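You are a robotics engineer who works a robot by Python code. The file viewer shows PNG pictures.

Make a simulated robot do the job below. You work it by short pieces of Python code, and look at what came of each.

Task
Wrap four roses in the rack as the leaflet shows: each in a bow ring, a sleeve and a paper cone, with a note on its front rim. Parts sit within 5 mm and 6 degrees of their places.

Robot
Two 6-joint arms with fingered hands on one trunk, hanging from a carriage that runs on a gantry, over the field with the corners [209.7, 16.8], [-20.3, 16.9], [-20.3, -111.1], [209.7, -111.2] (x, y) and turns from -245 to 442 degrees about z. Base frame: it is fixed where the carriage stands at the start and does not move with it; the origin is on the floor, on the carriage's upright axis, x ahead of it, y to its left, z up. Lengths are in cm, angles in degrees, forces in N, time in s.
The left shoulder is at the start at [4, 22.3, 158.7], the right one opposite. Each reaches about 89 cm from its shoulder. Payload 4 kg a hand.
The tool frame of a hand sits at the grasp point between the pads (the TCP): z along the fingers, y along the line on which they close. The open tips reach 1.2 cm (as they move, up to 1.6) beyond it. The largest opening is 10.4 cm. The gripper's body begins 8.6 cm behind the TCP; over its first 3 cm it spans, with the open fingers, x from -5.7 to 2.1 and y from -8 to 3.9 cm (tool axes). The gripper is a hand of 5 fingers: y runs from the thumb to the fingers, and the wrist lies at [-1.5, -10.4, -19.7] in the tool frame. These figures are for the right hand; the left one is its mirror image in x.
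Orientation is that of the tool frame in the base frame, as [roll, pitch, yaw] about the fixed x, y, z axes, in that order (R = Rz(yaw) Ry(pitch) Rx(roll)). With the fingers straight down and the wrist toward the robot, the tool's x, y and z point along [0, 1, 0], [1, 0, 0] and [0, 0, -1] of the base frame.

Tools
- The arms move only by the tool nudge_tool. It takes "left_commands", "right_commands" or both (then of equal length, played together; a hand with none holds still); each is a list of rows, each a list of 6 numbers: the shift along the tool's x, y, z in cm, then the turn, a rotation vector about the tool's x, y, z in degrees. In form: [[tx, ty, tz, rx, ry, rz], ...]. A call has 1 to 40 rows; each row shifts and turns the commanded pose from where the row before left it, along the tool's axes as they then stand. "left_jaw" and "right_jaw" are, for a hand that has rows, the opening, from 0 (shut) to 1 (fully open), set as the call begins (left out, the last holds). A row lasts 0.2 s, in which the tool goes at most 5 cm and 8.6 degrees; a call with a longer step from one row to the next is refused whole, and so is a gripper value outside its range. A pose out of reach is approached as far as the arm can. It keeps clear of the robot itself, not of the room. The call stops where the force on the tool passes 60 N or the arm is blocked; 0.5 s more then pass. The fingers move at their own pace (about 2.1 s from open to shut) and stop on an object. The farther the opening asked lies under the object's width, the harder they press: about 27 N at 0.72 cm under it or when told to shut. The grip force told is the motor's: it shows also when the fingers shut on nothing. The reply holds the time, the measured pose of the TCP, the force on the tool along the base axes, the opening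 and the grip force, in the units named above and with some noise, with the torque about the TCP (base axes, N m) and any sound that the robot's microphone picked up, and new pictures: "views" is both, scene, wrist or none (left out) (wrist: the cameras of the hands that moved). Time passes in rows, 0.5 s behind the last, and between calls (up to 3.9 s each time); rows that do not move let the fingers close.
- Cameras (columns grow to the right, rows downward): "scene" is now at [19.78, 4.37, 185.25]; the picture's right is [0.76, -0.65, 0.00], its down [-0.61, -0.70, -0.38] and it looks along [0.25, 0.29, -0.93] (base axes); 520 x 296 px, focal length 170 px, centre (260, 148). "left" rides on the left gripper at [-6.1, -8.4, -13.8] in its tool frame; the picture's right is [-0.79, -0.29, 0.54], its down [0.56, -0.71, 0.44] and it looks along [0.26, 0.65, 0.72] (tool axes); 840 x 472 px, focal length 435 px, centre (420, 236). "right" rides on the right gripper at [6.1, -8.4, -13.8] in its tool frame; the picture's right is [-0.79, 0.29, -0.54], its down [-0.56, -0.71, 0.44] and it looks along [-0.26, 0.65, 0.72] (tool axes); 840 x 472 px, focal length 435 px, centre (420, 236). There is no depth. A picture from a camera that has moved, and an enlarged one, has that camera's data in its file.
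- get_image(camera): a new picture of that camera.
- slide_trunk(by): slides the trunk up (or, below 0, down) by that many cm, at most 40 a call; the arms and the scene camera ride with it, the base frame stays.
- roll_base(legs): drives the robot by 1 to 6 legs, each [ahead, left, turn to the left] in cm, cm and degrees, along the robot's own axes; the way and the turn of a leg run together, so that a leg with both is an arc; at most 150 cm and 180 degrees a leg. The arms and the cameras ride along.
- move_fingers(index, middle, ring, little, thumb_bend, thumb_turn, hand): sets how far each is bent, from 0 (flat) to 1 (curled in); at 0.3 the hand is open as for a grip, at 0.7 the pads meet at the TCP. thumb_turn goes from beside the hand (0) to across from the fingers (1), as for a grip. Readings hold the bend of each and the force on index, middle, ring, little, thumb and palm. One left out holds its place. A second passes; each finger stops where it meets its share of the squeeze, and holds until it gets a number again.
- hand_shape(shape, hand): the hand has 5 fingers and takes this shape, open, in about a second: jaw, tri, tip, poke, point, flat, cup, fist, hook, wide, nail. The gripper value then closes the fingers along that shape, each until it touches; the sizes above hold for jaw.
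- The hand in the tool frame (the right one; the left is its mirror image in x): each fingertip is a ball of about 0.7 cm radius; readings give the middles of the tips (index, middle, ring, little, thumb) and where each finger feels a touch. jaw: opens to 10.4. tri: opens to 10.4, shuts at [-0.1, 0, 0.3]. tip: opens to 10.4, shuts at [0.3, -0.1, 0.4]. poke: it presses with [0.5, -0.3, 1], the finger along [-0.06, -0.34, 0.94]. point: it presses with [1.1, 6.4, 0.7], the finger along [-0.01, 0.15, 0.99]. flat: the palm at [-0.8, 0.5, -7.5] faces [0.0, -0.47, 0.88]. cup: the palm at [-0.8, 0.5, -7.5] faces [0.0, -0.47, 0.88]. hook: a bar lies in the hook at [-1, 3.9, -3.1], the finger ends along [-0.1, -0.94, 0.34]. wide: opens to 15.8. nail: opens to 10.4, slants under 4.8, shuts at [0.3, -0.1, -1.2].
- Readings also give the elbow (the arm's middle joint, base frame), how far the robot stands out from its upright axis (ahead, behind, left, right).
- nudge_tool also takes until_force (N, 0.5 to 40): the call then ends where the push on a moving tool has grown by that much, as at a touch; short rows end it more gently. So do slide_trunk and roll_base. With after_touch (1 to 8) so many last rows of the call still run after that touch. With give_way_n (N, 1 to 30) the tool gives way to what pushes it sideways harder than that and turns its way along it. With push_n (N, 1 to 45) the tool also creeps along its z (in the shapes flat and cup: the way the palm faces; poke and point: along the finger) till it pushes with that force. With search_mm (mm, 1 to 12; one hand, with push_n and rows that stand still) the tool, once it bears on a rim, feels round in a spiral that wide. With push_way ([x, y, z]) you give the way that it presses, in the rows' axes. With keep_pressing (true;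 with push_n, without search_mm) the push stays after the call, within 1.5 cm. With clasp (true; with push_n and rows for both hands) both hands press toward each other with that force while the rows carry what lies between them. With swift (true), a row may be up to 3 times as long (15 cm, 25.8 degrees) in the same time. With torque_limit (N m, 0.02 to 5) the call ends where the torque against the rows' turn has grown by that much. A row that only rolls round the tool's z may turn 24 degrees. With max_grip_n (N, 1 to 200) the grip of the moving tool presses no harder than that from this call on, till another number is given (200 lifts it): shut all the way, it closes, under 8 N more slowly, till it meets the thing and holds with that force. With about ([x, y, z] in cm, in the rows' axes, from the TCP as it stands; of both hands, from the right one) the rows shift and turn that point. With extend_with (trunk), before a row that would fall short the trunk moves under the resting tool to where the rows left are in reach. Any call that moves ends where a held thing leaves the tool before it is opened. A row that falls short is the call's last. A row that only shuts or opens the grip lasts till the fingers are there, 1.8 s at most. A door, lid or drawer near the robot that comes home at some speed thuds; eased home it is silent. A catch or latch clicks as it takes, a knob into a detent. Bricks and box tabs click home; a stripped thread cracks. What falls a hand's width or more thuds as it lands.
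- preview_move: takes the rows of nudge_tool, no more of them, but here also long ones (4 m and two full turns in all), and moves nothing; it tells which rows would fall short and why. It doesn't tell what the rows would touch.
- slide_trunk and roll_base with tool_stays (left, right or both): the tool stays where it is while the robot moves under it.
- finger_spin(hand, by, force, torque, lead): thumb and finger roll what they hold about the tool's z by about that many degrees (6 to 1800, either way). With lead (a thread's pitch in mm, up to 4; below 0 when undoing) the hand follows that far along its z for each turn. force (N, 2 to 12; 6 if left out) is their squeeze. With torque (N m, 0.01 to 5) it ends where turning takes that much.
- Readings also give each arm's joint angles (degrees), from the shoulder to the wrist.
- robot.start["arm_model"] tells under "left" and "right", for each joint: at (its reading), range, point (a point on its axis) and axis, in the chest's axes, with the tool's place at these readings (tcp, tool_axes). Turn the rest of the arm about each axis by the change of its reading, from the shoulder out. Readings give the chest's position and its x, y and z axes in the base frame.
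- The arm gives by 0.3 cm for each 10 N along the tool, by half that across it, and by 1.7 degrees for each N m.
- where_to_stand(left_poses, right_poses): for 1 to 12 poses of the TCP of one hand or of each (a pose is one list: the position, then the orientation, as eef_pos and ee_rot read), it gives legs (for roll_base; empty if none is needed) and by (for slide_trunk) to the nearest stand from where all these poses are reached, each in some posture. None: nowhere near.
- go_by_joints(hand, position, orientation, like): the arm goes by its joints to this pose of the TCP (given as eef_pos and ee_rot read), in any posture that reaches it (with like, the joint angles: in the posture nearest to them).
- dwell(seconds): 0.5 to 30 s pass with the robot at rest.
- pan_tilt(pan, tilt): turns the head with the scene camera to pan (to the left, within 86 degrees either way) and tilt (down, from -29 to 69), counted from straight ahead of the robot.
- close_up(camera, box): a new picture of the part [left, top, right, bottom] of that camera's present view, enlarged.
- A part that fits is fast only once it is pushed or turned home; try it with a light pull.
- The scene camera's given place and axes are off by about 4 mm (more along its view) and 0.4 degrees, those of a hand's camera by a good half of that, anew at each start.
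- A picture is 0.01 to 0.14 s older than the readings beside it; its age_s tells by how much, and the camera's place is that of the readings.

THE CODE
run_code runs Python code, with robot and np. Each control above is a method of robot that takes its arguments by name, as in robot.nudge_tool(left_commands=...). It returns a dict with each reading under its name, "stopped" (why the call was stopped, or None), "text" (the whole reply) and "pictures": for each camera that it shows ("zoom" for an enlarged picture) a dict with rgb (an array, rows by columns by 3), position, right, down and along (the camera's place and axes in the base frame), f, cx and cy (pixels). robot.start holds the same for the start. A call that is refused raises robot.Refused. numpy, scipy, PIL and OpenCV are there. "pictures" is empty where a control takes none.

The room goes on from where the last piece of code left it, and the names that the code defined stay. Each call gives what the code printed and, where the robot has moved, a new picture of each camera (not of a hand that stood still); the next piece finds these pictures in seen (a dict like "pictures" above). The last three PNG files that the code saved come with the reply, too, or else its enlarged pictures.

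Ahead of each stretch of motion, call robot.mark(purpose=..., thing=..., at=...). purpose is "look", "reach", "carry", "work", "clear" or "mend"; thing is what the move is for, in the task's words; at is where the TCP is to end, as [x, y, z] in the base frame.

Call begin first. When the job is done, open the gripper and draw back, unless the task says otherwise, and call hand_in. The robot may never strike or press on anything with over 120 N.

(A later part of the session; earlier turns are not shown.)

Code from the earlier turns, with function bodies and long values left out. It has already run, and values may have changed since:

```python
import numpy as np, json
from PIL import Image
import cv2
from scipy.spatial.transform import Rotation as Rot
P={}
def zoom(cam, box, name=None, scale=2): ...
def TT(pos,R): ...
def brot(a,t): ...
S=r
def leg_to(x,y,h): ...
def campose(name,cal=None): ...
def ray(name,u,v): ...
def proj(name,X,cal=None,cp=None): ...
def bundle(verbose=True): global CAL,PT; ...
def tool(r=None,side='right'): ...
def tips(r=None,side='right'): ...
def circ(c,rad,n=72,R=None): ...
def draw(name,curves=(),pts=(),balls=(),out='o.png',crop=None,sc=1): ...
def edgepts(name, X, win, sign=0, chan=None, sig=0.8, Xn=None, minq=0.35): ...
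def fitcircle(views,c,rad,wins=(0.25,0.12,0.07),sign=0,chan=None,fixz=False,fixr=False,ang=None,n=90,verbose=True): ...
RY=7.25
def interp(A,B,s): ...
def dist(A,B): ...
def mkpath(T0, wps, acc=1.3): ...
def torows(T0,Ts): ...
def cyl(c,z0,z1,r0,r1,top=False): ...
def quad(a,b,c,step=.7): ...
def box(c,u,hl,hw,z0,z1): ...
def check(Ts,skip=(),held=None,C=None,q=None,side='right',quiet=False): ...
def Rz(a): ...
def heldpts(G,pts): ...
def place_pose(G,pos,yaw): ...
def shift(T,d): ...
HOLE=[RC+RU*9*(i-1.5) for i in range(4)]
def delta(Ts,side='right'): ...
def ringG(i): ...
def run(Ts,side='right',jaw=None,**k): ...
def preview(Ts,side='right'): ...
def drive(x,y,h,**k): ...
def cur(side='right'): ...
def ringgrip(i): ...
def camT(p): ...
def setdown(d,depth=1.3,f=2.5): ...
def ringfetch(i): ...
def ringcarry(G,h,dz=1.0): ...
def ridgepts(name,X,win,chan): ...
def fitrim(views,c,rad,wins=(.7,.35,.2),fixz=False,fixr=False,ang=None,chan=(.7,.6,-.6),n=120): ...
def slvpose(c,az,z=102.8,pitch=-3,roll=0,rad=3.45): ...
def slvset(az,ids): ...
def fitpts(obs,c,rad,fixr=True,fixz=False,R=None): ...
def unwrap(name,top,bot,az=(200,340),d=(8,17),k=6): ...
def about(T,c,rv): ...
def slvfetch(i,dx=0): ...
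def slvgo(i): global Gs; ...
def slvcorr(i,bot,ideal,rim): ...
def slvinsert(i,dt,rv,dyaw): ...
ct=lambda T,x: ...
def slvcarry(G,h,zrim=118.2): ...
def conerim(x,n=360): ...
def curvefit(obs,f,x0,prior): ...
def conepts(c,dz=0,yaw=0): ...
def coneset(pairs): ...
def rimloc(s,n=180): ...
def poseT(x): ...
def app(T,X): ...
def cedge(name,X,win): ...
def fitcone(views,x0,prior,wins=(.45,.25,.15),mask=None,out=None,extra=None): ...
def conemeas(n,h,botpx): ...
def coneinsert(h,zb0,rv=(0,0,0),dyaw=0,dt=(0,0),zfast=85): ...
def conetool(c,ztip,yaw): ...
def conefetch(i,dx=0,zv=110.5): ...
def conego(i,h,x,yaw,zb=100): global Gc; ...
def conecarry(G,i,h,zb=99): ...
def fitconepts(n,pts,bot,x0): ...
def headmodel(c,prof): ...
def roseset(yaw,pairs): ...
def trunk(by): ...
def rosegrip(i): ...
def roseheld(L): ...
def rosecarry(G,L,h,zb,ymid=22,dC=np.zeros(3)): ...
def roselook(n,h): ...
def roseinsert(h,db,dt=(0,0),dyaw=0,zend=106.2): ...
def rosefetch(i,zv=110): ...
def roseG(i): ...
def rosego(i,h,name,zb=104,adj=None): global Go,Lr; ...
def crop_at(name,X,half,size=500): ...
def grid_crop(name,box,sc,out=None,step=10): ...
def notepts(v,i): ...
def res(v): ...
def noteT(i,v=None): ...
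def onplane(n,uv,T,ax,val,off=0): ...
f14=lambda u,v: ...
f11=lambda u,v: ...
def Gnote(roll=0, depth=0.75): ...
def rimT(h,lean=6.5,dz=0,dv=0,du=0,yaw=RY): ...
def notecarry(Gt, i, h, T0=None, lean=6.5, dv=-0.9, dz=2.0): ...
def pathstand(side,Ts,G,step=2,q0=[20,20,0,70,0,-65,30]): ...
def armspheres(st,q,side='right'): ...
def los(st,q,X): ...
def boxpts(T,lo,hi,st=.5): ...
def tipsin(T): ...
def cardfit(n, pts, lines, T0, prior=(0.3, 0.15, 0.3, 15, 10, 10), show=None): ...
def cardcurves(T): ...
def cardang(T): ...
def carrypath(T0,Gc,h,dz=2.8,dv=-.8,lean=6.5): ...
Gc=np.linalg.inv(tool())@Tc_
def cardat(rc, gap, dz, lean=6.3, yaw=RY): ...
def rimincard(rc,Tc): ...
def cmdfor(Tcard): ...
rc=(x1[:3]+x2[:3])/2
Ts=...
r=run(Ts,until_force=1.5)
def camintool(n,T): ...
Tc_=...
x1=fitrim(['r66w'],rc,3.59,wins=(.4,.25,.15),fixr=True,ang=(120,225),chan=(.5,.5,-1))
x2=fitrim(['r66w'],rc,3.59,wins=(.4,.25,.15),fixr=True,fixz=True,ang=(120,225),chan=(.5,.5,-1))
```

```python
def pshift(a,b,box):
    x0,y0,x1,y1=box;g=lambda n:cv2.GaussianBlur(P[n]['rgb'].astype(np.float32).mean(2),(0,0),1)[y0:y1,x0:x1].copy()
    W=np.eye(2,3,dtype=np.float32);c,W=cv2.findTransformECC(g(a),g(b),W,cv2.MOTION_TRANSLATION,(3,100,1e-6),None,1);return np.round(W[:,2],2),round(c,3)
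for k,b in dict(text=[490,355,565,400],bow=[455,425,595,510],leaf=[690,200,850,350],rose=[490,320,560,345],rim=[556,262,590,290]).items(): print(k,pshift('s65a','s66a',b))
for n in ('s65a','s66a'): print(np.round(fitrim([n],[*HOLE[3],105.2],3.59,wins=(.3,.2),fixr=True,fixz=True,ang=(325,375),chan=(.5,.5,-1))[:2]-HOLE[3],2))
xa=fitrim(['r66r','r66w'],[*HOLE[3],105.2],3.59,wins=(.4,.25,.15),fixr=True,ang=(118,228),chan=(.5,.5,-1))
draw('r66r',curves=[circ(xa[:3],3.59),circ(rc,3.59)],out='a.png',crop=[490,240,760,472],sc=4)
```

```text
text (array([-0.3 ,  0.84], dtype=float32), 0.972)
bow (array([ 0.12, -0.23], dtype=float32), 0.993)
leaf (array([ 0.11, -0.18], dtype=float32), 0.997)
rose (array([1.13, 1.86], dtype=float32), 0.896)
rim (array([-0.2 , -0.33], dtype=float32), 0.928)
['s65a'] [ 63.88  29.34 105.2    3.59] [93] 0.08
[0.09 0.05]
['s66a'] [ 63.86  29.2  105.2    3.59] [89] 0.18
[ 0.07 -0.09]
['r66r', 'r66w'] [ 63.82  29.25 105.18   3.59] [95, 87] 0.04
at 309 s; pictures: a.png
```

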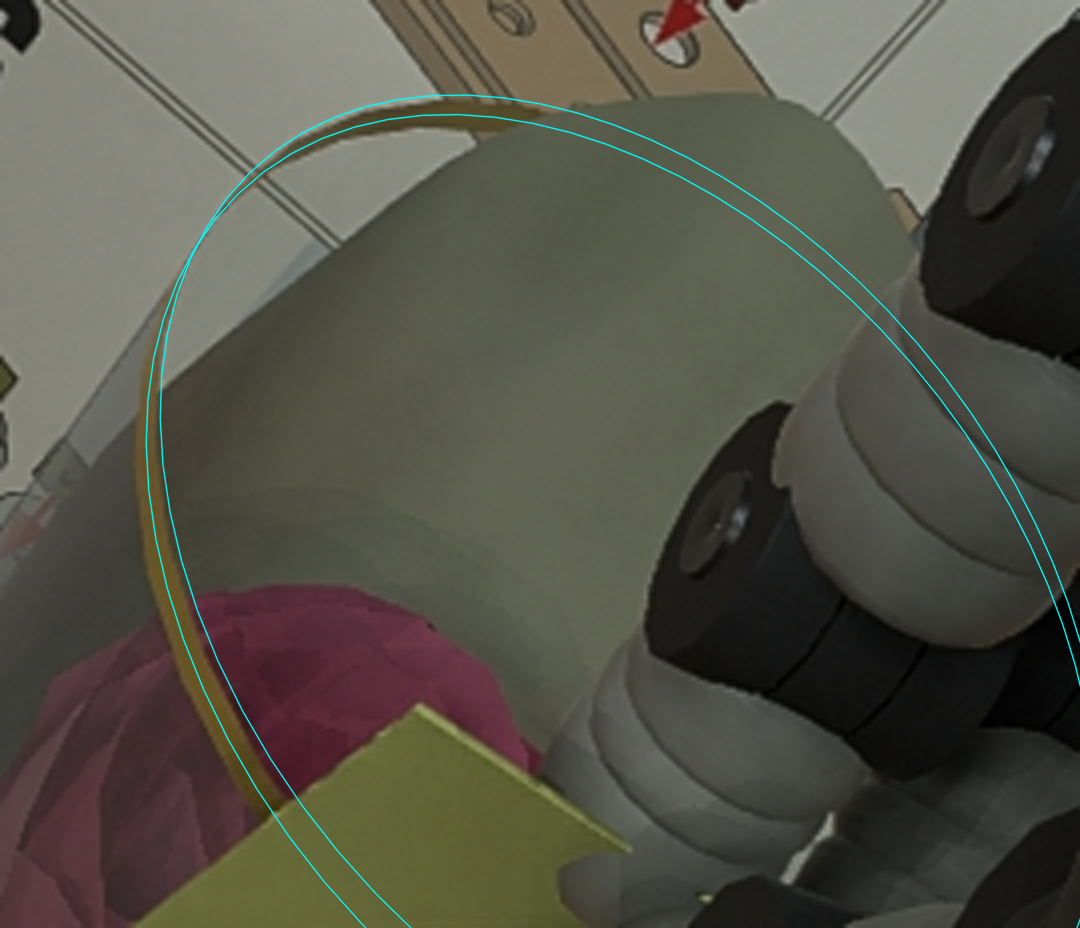

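```python
Tcn=tool()@Gc;d=Tcn[:3,:3]@np.array([0,.06,-.5])
robot.mark(purpose='work',thing='note',at=list(np.round(cur()[:3,3]+d,1)))
Ts=[shift(cur(),d*k/4) for k in (1,2,3,4)]
r=run(Ts,until_force=1.2);print(r['right_fingertips'],r['right_touch']);print(r['text'][:300])
zoom('right',[290,250,490,440],'r67n',1);zoom('right',[100,80,460,330],'r67r',1)
draw('r67n',curves=cardcurves(tool()@Gc),out='a.png')
```

```text
t 310.7 stop stopped in row 4 (right hand): the force on the tool changed by as much as was asked; the commanded pose now lies on the row's line, as far along as the tool got pos [64.26, 25.68, 106.8] rot [170.0, 1.1, -172.3] F [-0.1, -0.2, 0.4] w 0.0 g 6.3 ff [2.9, 2.0, 0.0, 0.0, 5.0, 0.0] chest [106.16, -31.99, 149.94] 155.09
[[0.63, 0.35, 0.39], [-1.04, 0.3, 0.3], [-2.67, -0.54, -6.66], [-4.29, -0.65, -7.1], [-0.02, -0.95, 0.34]] [[0.56, -0.04, 0.42], [-1.02, -0.27, 0.26], None, None, [0.02, -0.28, 0.3]]
clock: 310.7
left_eef_pos: [47.88, -44.34, 109.09]
left_ee_rot: [180.0, 0.0, -114.9]
left_ft_force: [0.3, 0.5, -0.3]
left_ft_torque: [-0.02, -0.02, -0.01]
left_width: 10.37
left_grip_force: 0.0
left_shape: jaw
left_bend: [0.3, 0.3, 0.3, 0.3, 0.3, 0.98]
left_finger forces: [0.0, 0.0, 0.1, 0.0, 0.0, 0
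at 311 s; pictures: scene, right, r67n.png, r67r.png, a.png
```

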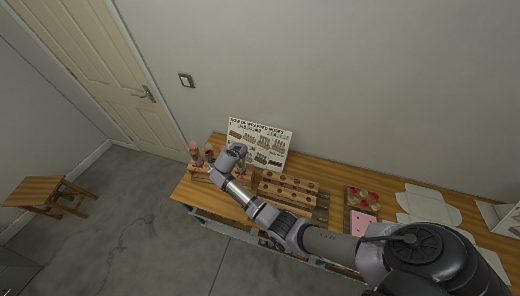

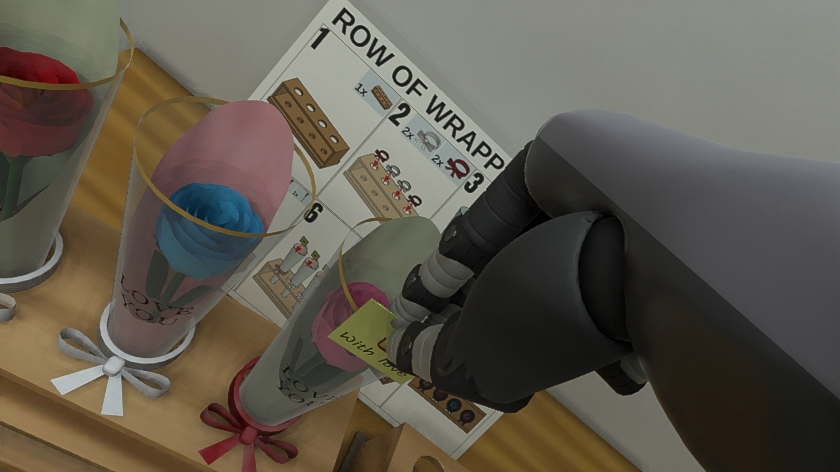

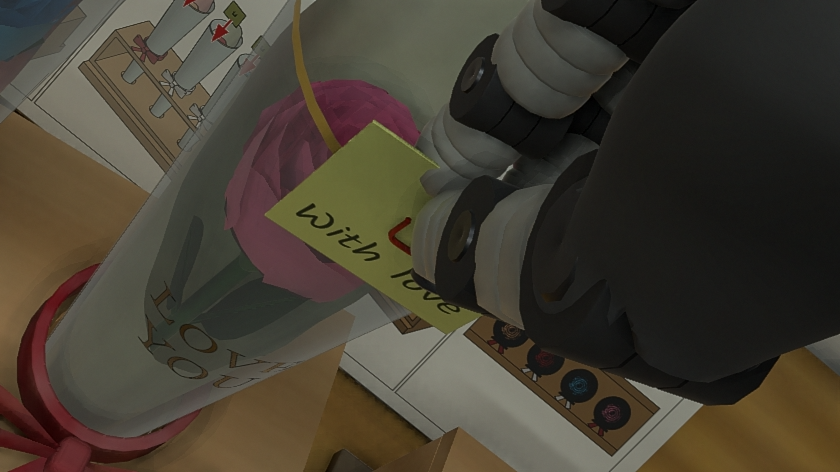

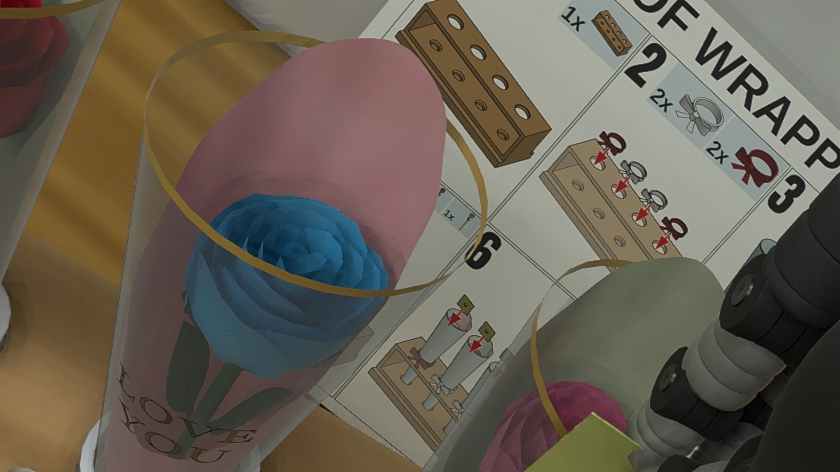

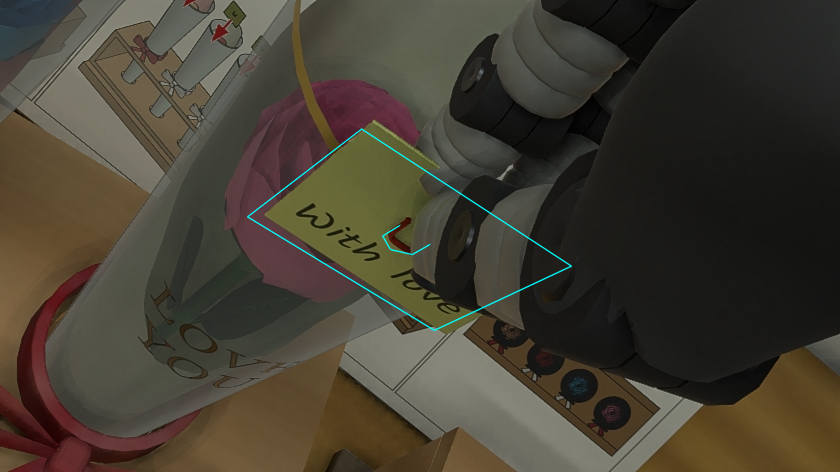

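```python
grid_crop('r67n',[240,100,520,350],4,'b.png')
Tc_=cardfit('r67n',dict(tl=(373,123),bl=(264.5,215.5),br=(447.5,334.5)),[('t',(437,167)),('r',(476,319))],tool()@Gc,prior=(.2,.15,.15,10,10,10))
x1=fitrim(['r67r'],rc,3.59,wins=(.4,.25,.15),fixr=True,ang=(118,228),chan=(.5,.5,-1))
x3=fitrim(['r67r'],[*HOLE[2],105.2],3.59,wins=(.4,.25,.15),fixr=True,fixz=True,ang=(150,330),chan=(.5,.5,-1))
print(rimincard(x1,Tc_),cardang(Tc_),np.round(x3[:2]-HOLE[2],2),np.round(x1[:2]-HOLE[3],2))
```

```text
fit [ 0.17  0.17 -0.03 -0.38 -1.69 -2.55] sd [0.03 0.05 0.08 0.35 0.25 0.37] res [-0.   0.  -0.5 -0.2  0.2 -0.3  0.   0.6]
['r67r'] [ 63.92  29.51 105.22   3.59] [94] 0.11
['r67r'] [ 54.81  28.37 105.2    3.59] [77] 0.41
[-0.02  0.14 -1.79] {'yaw': 4.4, 'lean': 6.1, 'roll': 1.5} [-0.05  0.21] [0.12 0.22]
at 311 s; pictures: b.png
```

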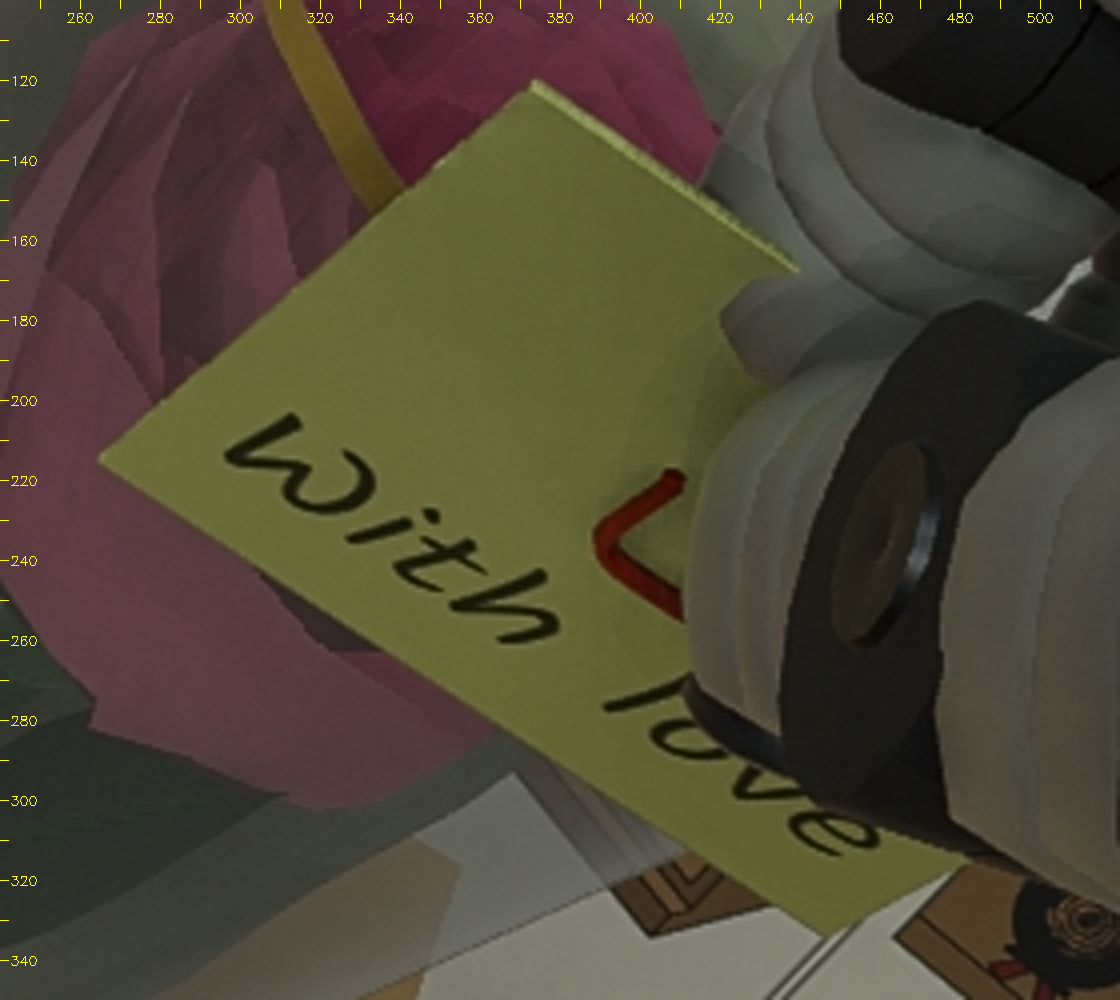

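```python
hk=app(tool()@Gc,[[0,.1,-1.75]])[0]
r=run([about(cur(),hk,[0,0,1.3]),about(cur(),hk,[0,0,2.6])])
zoom('right',[290,250,490,440],'r68n',1)
robot.mark(purpose='clear',thing='note',at=list(np.round(cur()[:3,3],1)))
r=run([cur()]*3,jaw=0.2);print(r['right_fingertips'])
zoom('right',[290,250,490,440],'r69n',1);zoom('right',[100,80,460,330],'r69r',1)
```

```text
t 311.5 stop None pos [64.21, 25.65, 106.77] rot [170.0, 1.6, -169.6] F [-0.8, -0.6, 0.3] w 0.0 g 5.8 ff [3.4, 2.4, 0.0, 0.1, 5.5, 0.0] chest [106.17, -31.99, 149.94] 155.09
   err [-0.05 -0.03 -0.03] [ 0.1 -0.5  0.1]
t 313.2 stop None pos [64.24, 25.78, 106.81] rot [169.9, 1.5, -169.8] F [-0.5, -0.7, 0.6] w 2.25 g 0.1 ff [0.0, 0.0, 0.1, 0.1, 0.0, 0.0] chest [106.17, -31.99, 149.94] 155.09
   err [-0.02  0.1   0.01] [ 0.2 -0.4 -0.1]
[[0.74, 1.69, 0.37], [-1.01, 1.74, 0.28], [-2.61, -0.69, -5.58], [-4.24, -0.98, -6.18], [0.03, -1.84, 0.32]]
at 313 s; pictures: scene, right, r68n.png, r69n.png, r69r.png
```

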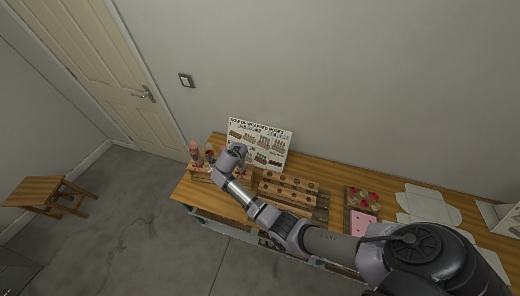

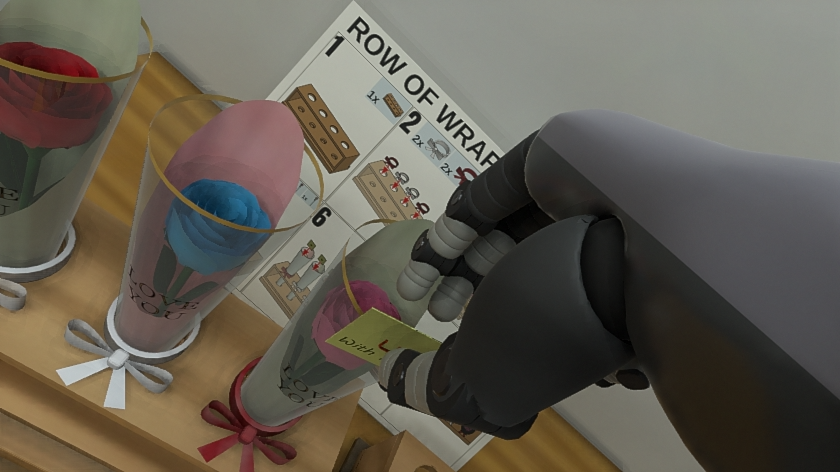

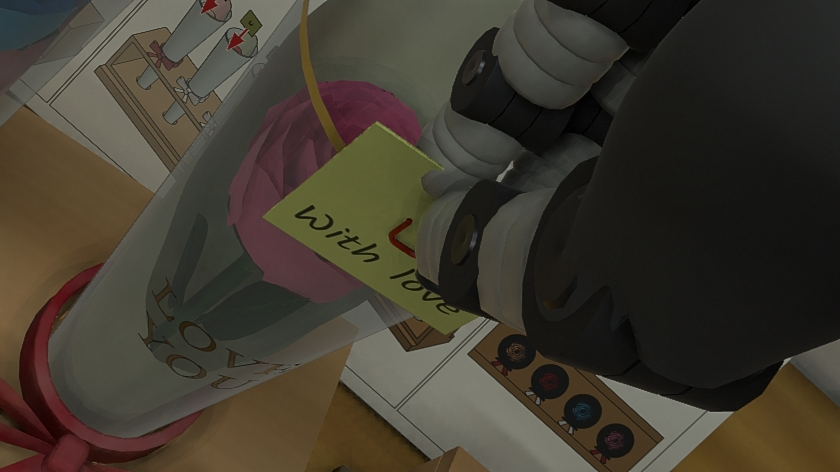

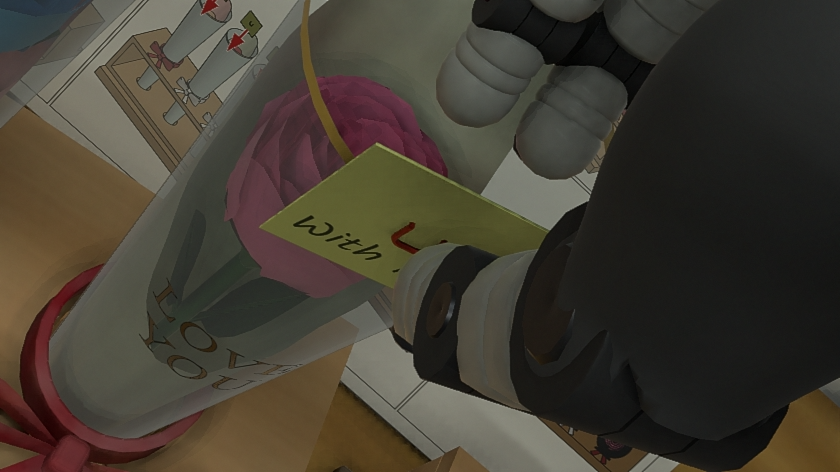

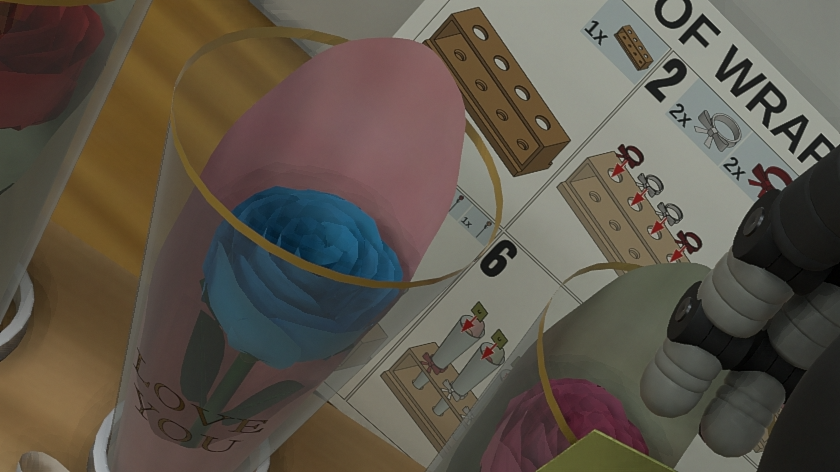

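```python
grid_crop('r69n',[240,100,570,330],3.5,'b.png')
Tc_=cardfit('r69n',dict(tl=(376.5,145),bl=(259.5,226.5)),[('t',(545,232.5)),('b',(388,288))],tool()@Gc,prior=(.3,.4,.12,10,10,10))
x1=fitrim(['r69r'],rc,3.59,wins=(.4,.25,.15),fixr=True,ang=(118,228),chan=(.5,.5,-1))
x3=fitrim(['r69r'],[*HOLE[2],105.2],3.59,wins=(.4,.25,.15),fixr=True,fixz=True,ang=(150,330),chan=(.5,.5,-1))
print(rimincard(x1,Tc_),cardang(Tc_),np.round(x3[:2]-HOLE[2],2),np.round(x1[:2]-HOLE[3],2))
draw('r69n',curves=cardcurves(Tc_),out='a.png',crop=[240,100,570,330],sc=3.5)
```

```text
fit [ 0.23 -0.06  0.01  0.64  0.62  6.57] sd [0.04 0.08 0.12 0.36 0.35 0.4 ] res [ 0.1 -0.3 -0.1  0.3 -0.3  0.4]
['r69r'] [ 63.87  29.44 105.22   3.59] [96] 0.09
['r69r'] [ 54.81  28.33 105.2    3.59] [78] 0.45
[-0.06  0.18 -1.82] {'yaw': 16.2, 'lean': 7.1, 'roll': 0.7} [-0.06  0.17] [0.08 0.15]
at 313 s; pictures: b.png, a.png
```

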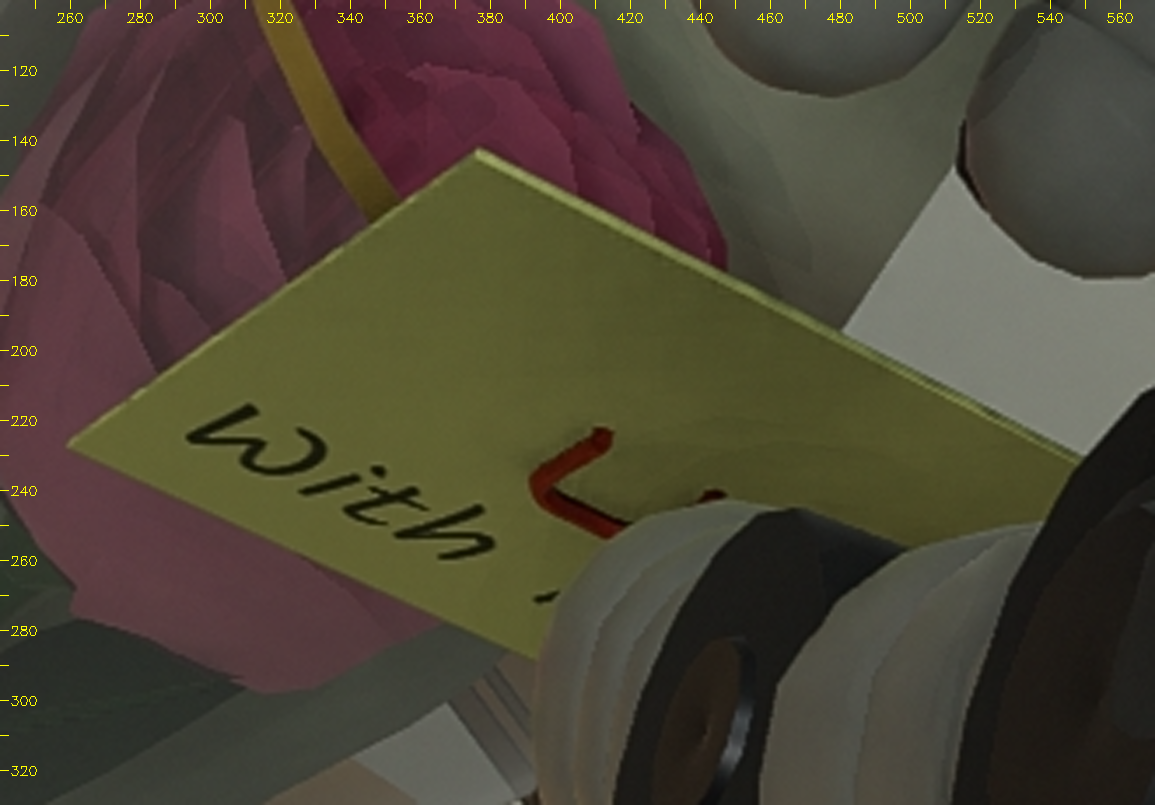

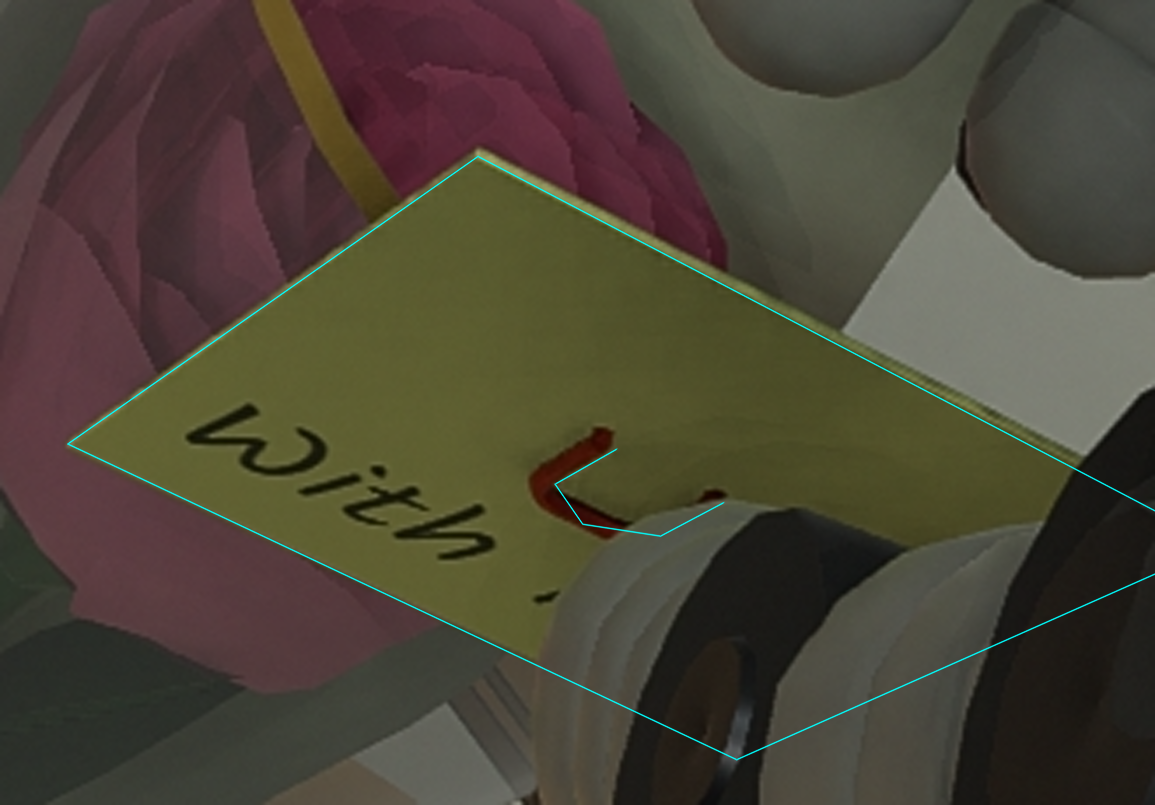

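```python
grid_crop('r68n',[240,100,520,350],4,'b.png')
T68=cardfit('r68n',dict(tl=(376,124),bl=(263.5,217),br=(447.5,334.5)),[('t',(440,168)),('r',(474,319))],tool()@Gc,prior=(.2,.15,.15,10,10,10))
print(cardang(T68),cardang(tool()@Gc));print(S['right_bend'])
```

```text
fit [ 0.17  0.   -0.05 -1.09 -1.03 -1.61] sd [0.03 0.05 0.08 0.35 0.25 0.37] res [-0.2  0.1 -0.1 -0.  -0.3 -0.7  0.3  0.9]
{'yaw': 7.9, 'lean': 5.5, 'roll': 1.3} {'yaw': 9.6, 'lean': 6.5, 'roll': 0.5}
[0.63, 0.63, 0.95, 0.96, 0.61, 1.0]
at 313 s; pictures: b.png
```

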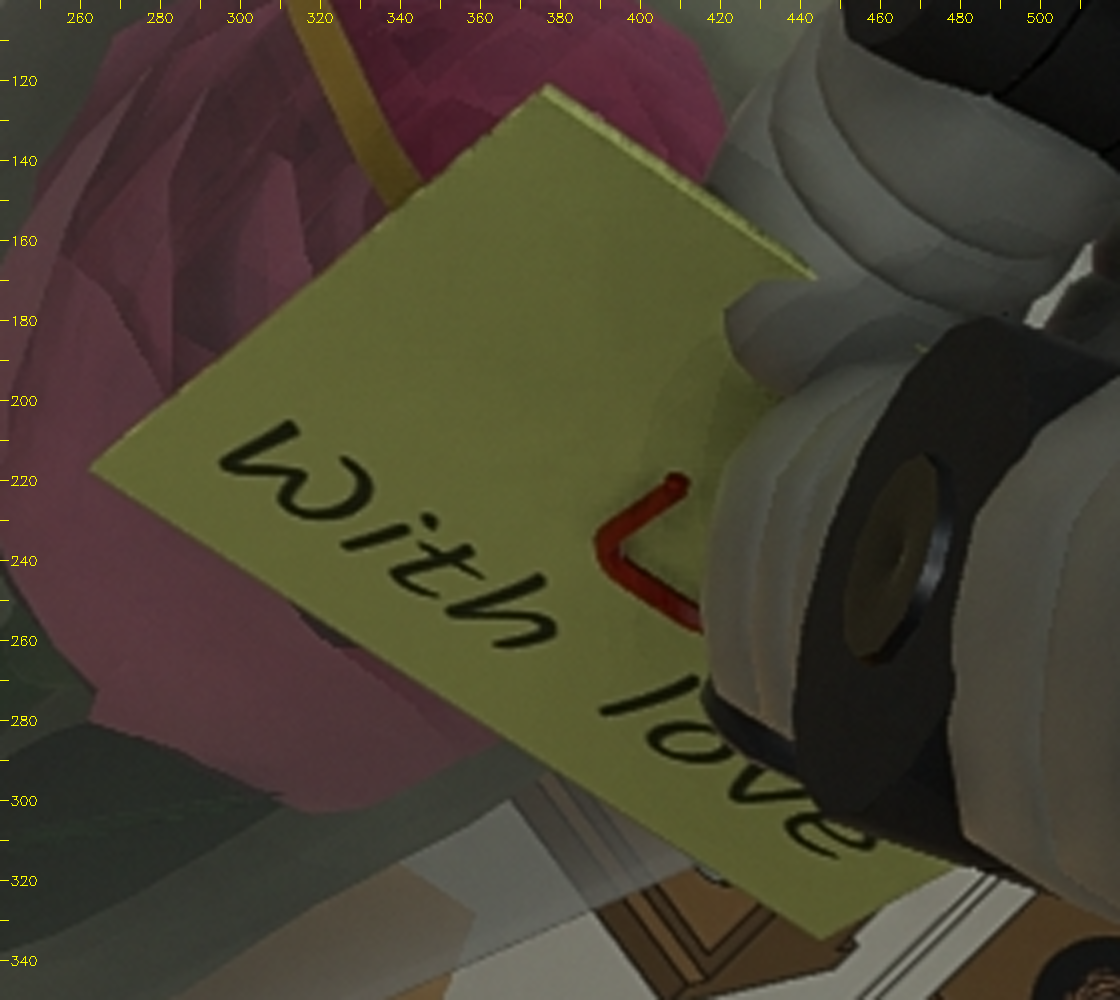

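```python
robot.mark(purpose='mend',thing='note',at=list(np.round(cur()[:3,3],1)))
T1=shift(about(cur(),hk,[0,0,-3.5]),[0,0,.03])
r=run([interp(cur(),T1,s) for s in (.33,.66,1)]+[T1]*7,jaw=0,max_grip_n=2);print(r['right_fingertips'],r['right_touch'],r['right_bend'])
zoom('right',[290,250,490,440],'r70n',1);zoom('right',[100,80,460,330],'r70r',1)
grid_crop('r70n',[240,100,520,350],4,'b.png');
```

```text
t 315.3 stop None pos [64.2, 25.79, 106.83] rot [169.9, 1.5, -173.1] F [0.1, 0.7, 0.9] w 0.0 g 2.5 ff [1.3, 1.2, 0.0, 0.1, 2.6, 0.1] chest [106.16, -31.99, 149.94] 155.09
   err [-0.06  0.11  0.  ] [ 0.1 -0.4  0.1]
[[0.62, 0.67, 0.41], [-1.0, 0.52, 0.45], [-2.59, -0.72, -5.87], [-4.22, -1.01, -6.44], [0.01, -0.84, 0.24]] [[0.53, -0.11, 0.4], [-1.07, -0.05, 0.34], None, None, [-0.05, -0.2, 0.34]] [0.7, 0.7, 0.97, 0.98, 0.7, 1.0]
at 317 s; pictures: scene, right, r70n.png, r70r.png, b.png
```

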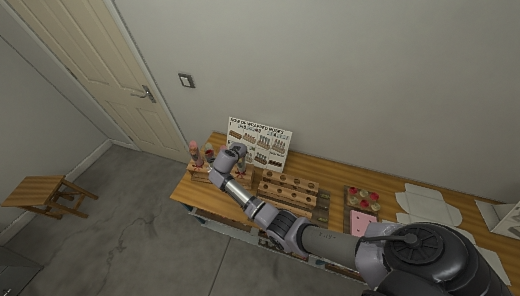

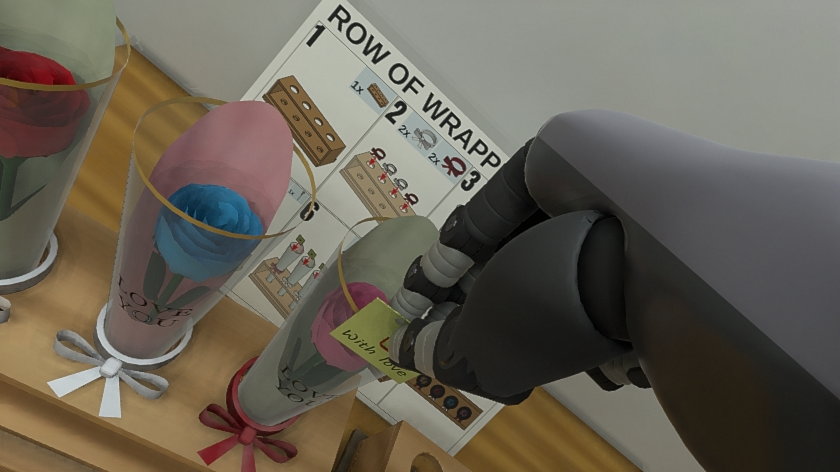

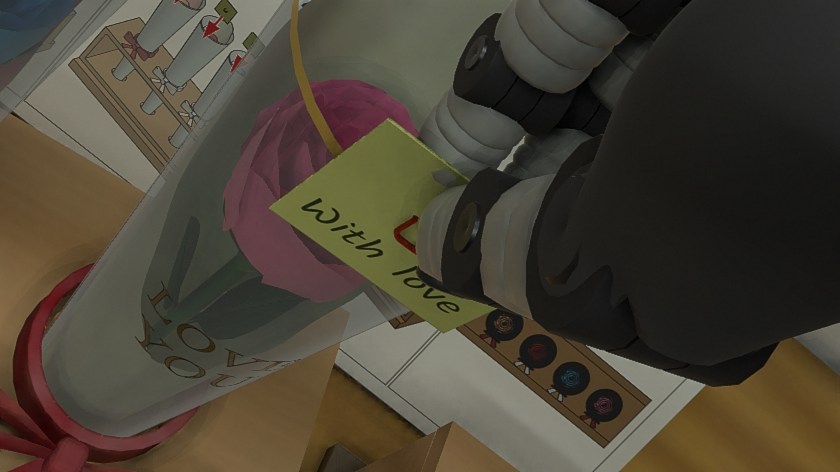

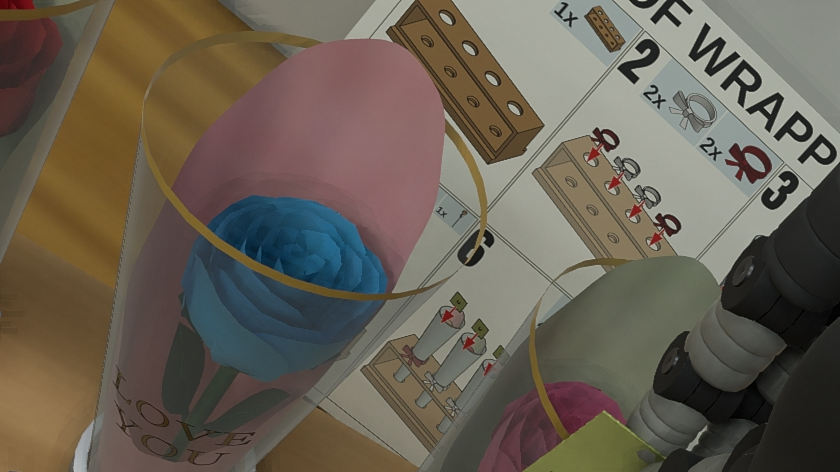

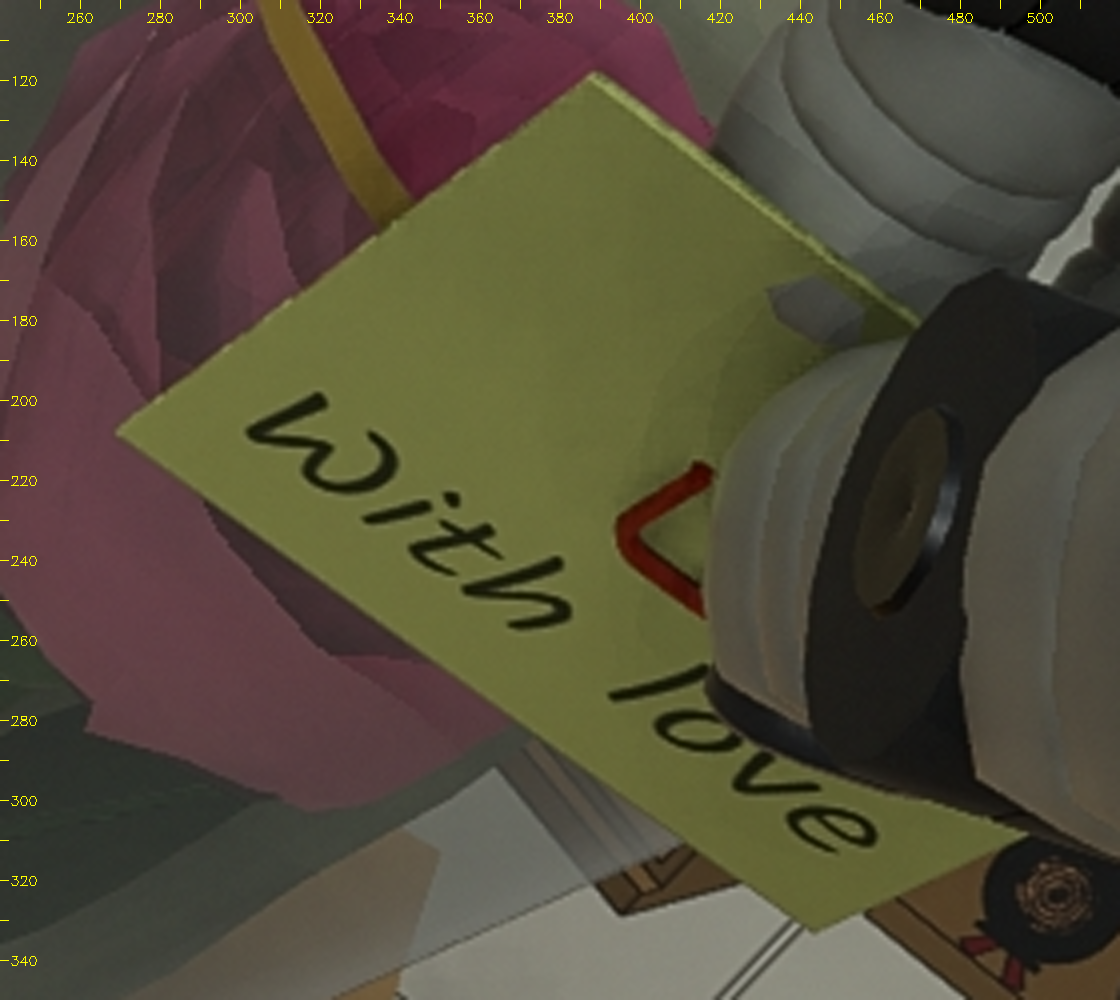

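```python
T70=cardfit('r70n',dict(tl=(388,120),bl=(269,208),br=(444,333)),[('t',(469,182)),('r',(495,308.5))],tool()@Gc,prior=(.2,.2,.15,10,10,10))
x1=fitrim(['r70r'],rc,3.59,wins=(.4,.25,.15),fixr=True,ang=(118,228),chan=(.5,.5,-1))
print(cardang(T70),rimincard(x1,T70),np.round(x1[:2]-HOLE[3],2))
```

```text
fit [ 0.19  0.17 -0.14 -0.88  0.91 -3.62] sd [0.03 0.05 0.08 0.34 0.25 0.37] res [-0.2  0.1 -0.6 -0.2  0.2 -0.4  0.4  0.9]
['r70r'] [ 63.75  29.58 105.11   3.59] [92] 0.09
{'yaw': 2.8, 'lean': 5.6, 'roll': -0.8} [-0.11  0.09 -1.81] [-0.04  0.28]
at 317 s; pictures: none, as the robot has not moved
```

```python
robot.mark(purpose='clear',thing='note',at=list(np.round(cur()[:3,3],1)))
r=run([cur()]*3,jaw=0.2);print(r['right_fingertips'])
zoom('right',[290,250,490,440],'r71n',1);zoom('right',[100,80,460,330],'r71r',1)
grid_crop('r71n',[240,100,570,330],3.5,'b.png');
```

```text
t 319.1 stop None pos [64.2, 25.79, 106.81] rot [169.9, 1.5, -173.1] F [0.0, 0.0, 0.1] w 1.9 g 0.1 ff [0.0, 0.0, 0.1, 0.1, 0.0, 0.0] chest [106.17, -31.99, 149.94] 155.09
   err [-0.06  0.11 -0.02] [ 0.1 -0.4  0.1]
[[0.69, 1.76, 0.34], [-1.04, 1.81, 0.4], [-2.67, -0.73, -5.61], [-4.14, -1.06, -6.19], [0.0, -1.92, 0.28]]
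at 319 s; pictures: scene, right, r71n.png, r71r.png, b.png
```

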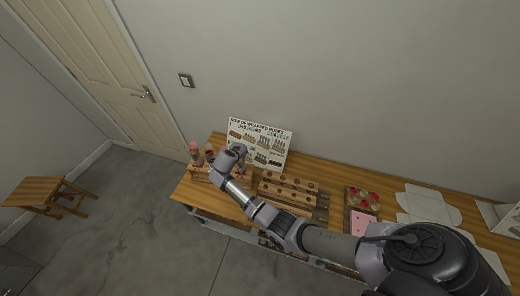

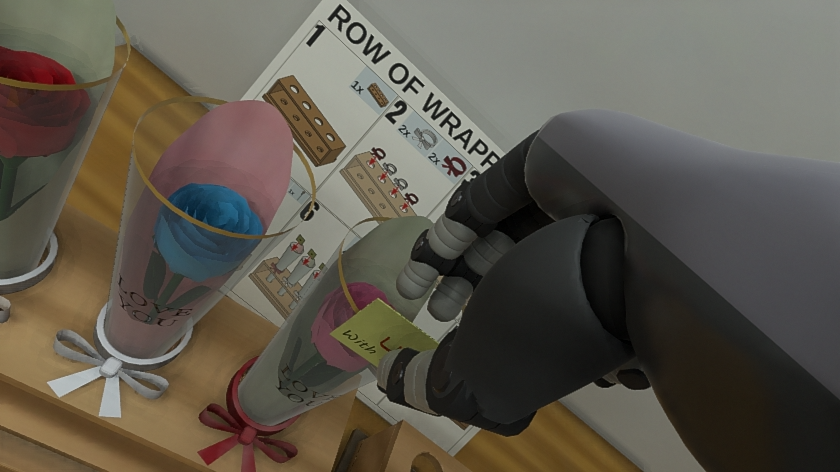

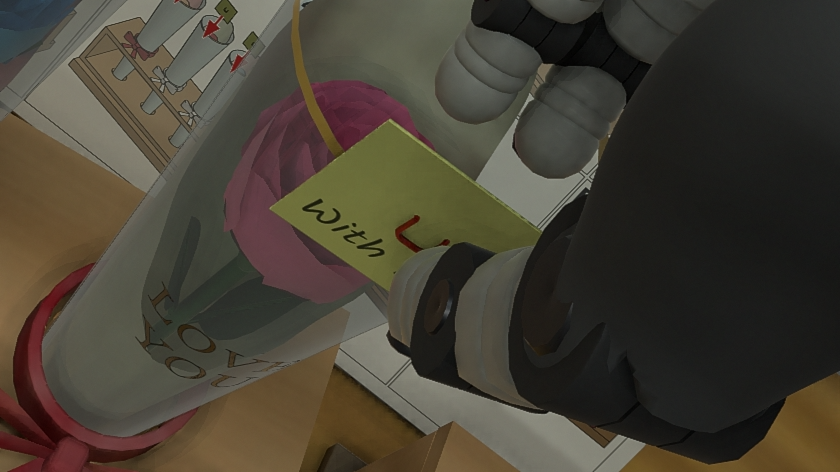

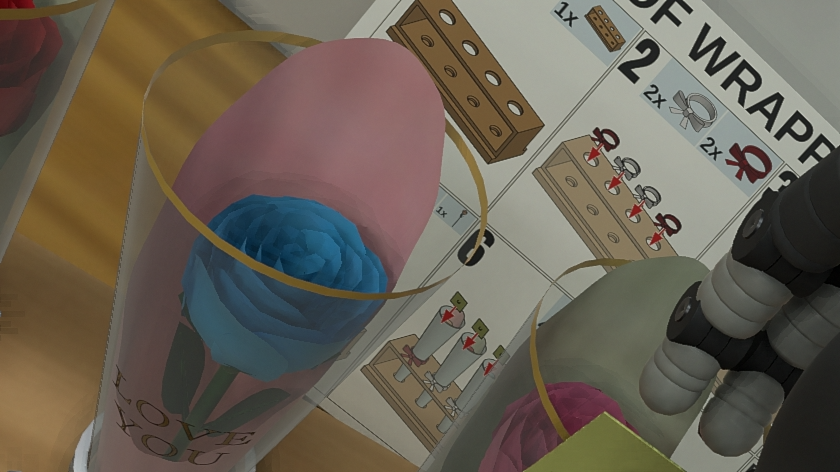

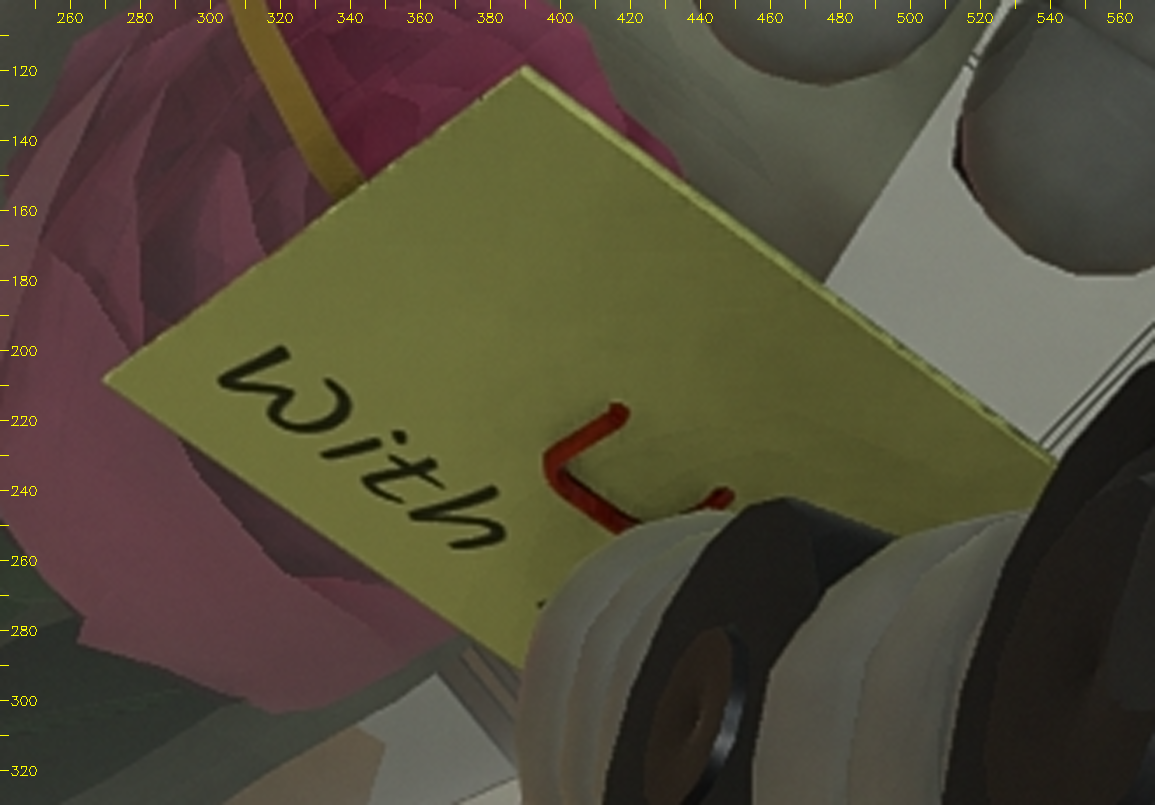

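```python
T71=cardfit('r71n',dict(tl=(389.5,121),bl=(269.5,208.5)),[('t',(541,234)),('b',(388,290))],T70,prior=(.2,.2,.1,10,10,10))
print(cardang(T71))
robot.mark(purpose='mend',thing='note',at=list(np.round(cur()[:3,3],1)))
hk=app(T71,[[0,.1,-1.75]])[0]+cur()[:3,3]-tool()[:3,3]
T1=about(cur(),hk,[0,0,4.2])
r=run([interp(cur(),T1,s) for s in (.33,.66,1)]+[T1]*7,jaw=0,max_grip_n=2);print(r['right_fingertips'],r['right_touch'],r['right_bend'])
zoom('right',[290,250,490,440],'r72n',1);zoom('right',[100,80,460,330],'r72r',1)
grid_crop('r72n',[240,100,520,350],4,'b.png');
```

```text
fit [0.03 0.01 0.   0.14 0.07 0.71] sd [0.03 0.07 0.09 0.36 0.34 0.44] res [-0.1  0.2  0.2 -0.3  0.3 -0.3]
{'yaw': 3.5, 'lean': 5.8, 'roll': -0.8}
t 321.2 stop None pos [64.26, 25.81, 106.83] rot [170.1, 1.3, -169.2] F [0.1, -0.6, 0.0] w 0.01 g 1.8 ff [1.8, 0.7, 0.0, 0.0, 2.5, 0.0] chest [106.17, -31.99, 149.94] 155.09
   err [-0.02  0.14  0.  ] [-0.1 -0.2 -0.2]
[[0.53, 0.38, 0.54], [-1.01, 0.69, 0.4], [-2.61, -0.72, -5.95], [-4.18, -1.01, -6.46], [-0.05, -0.79, 0.36]] [[0.44, -0.19, 0.41], [-1.14, 0.07, 0.33], None, None, [0.05, -0.16, 0.46]] [0.69, 0.7, 0.97, 0.98, 0.7, 1.0]
at 321 s; pictures: scene, right, r72n.png, r72r.png, b.png
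```

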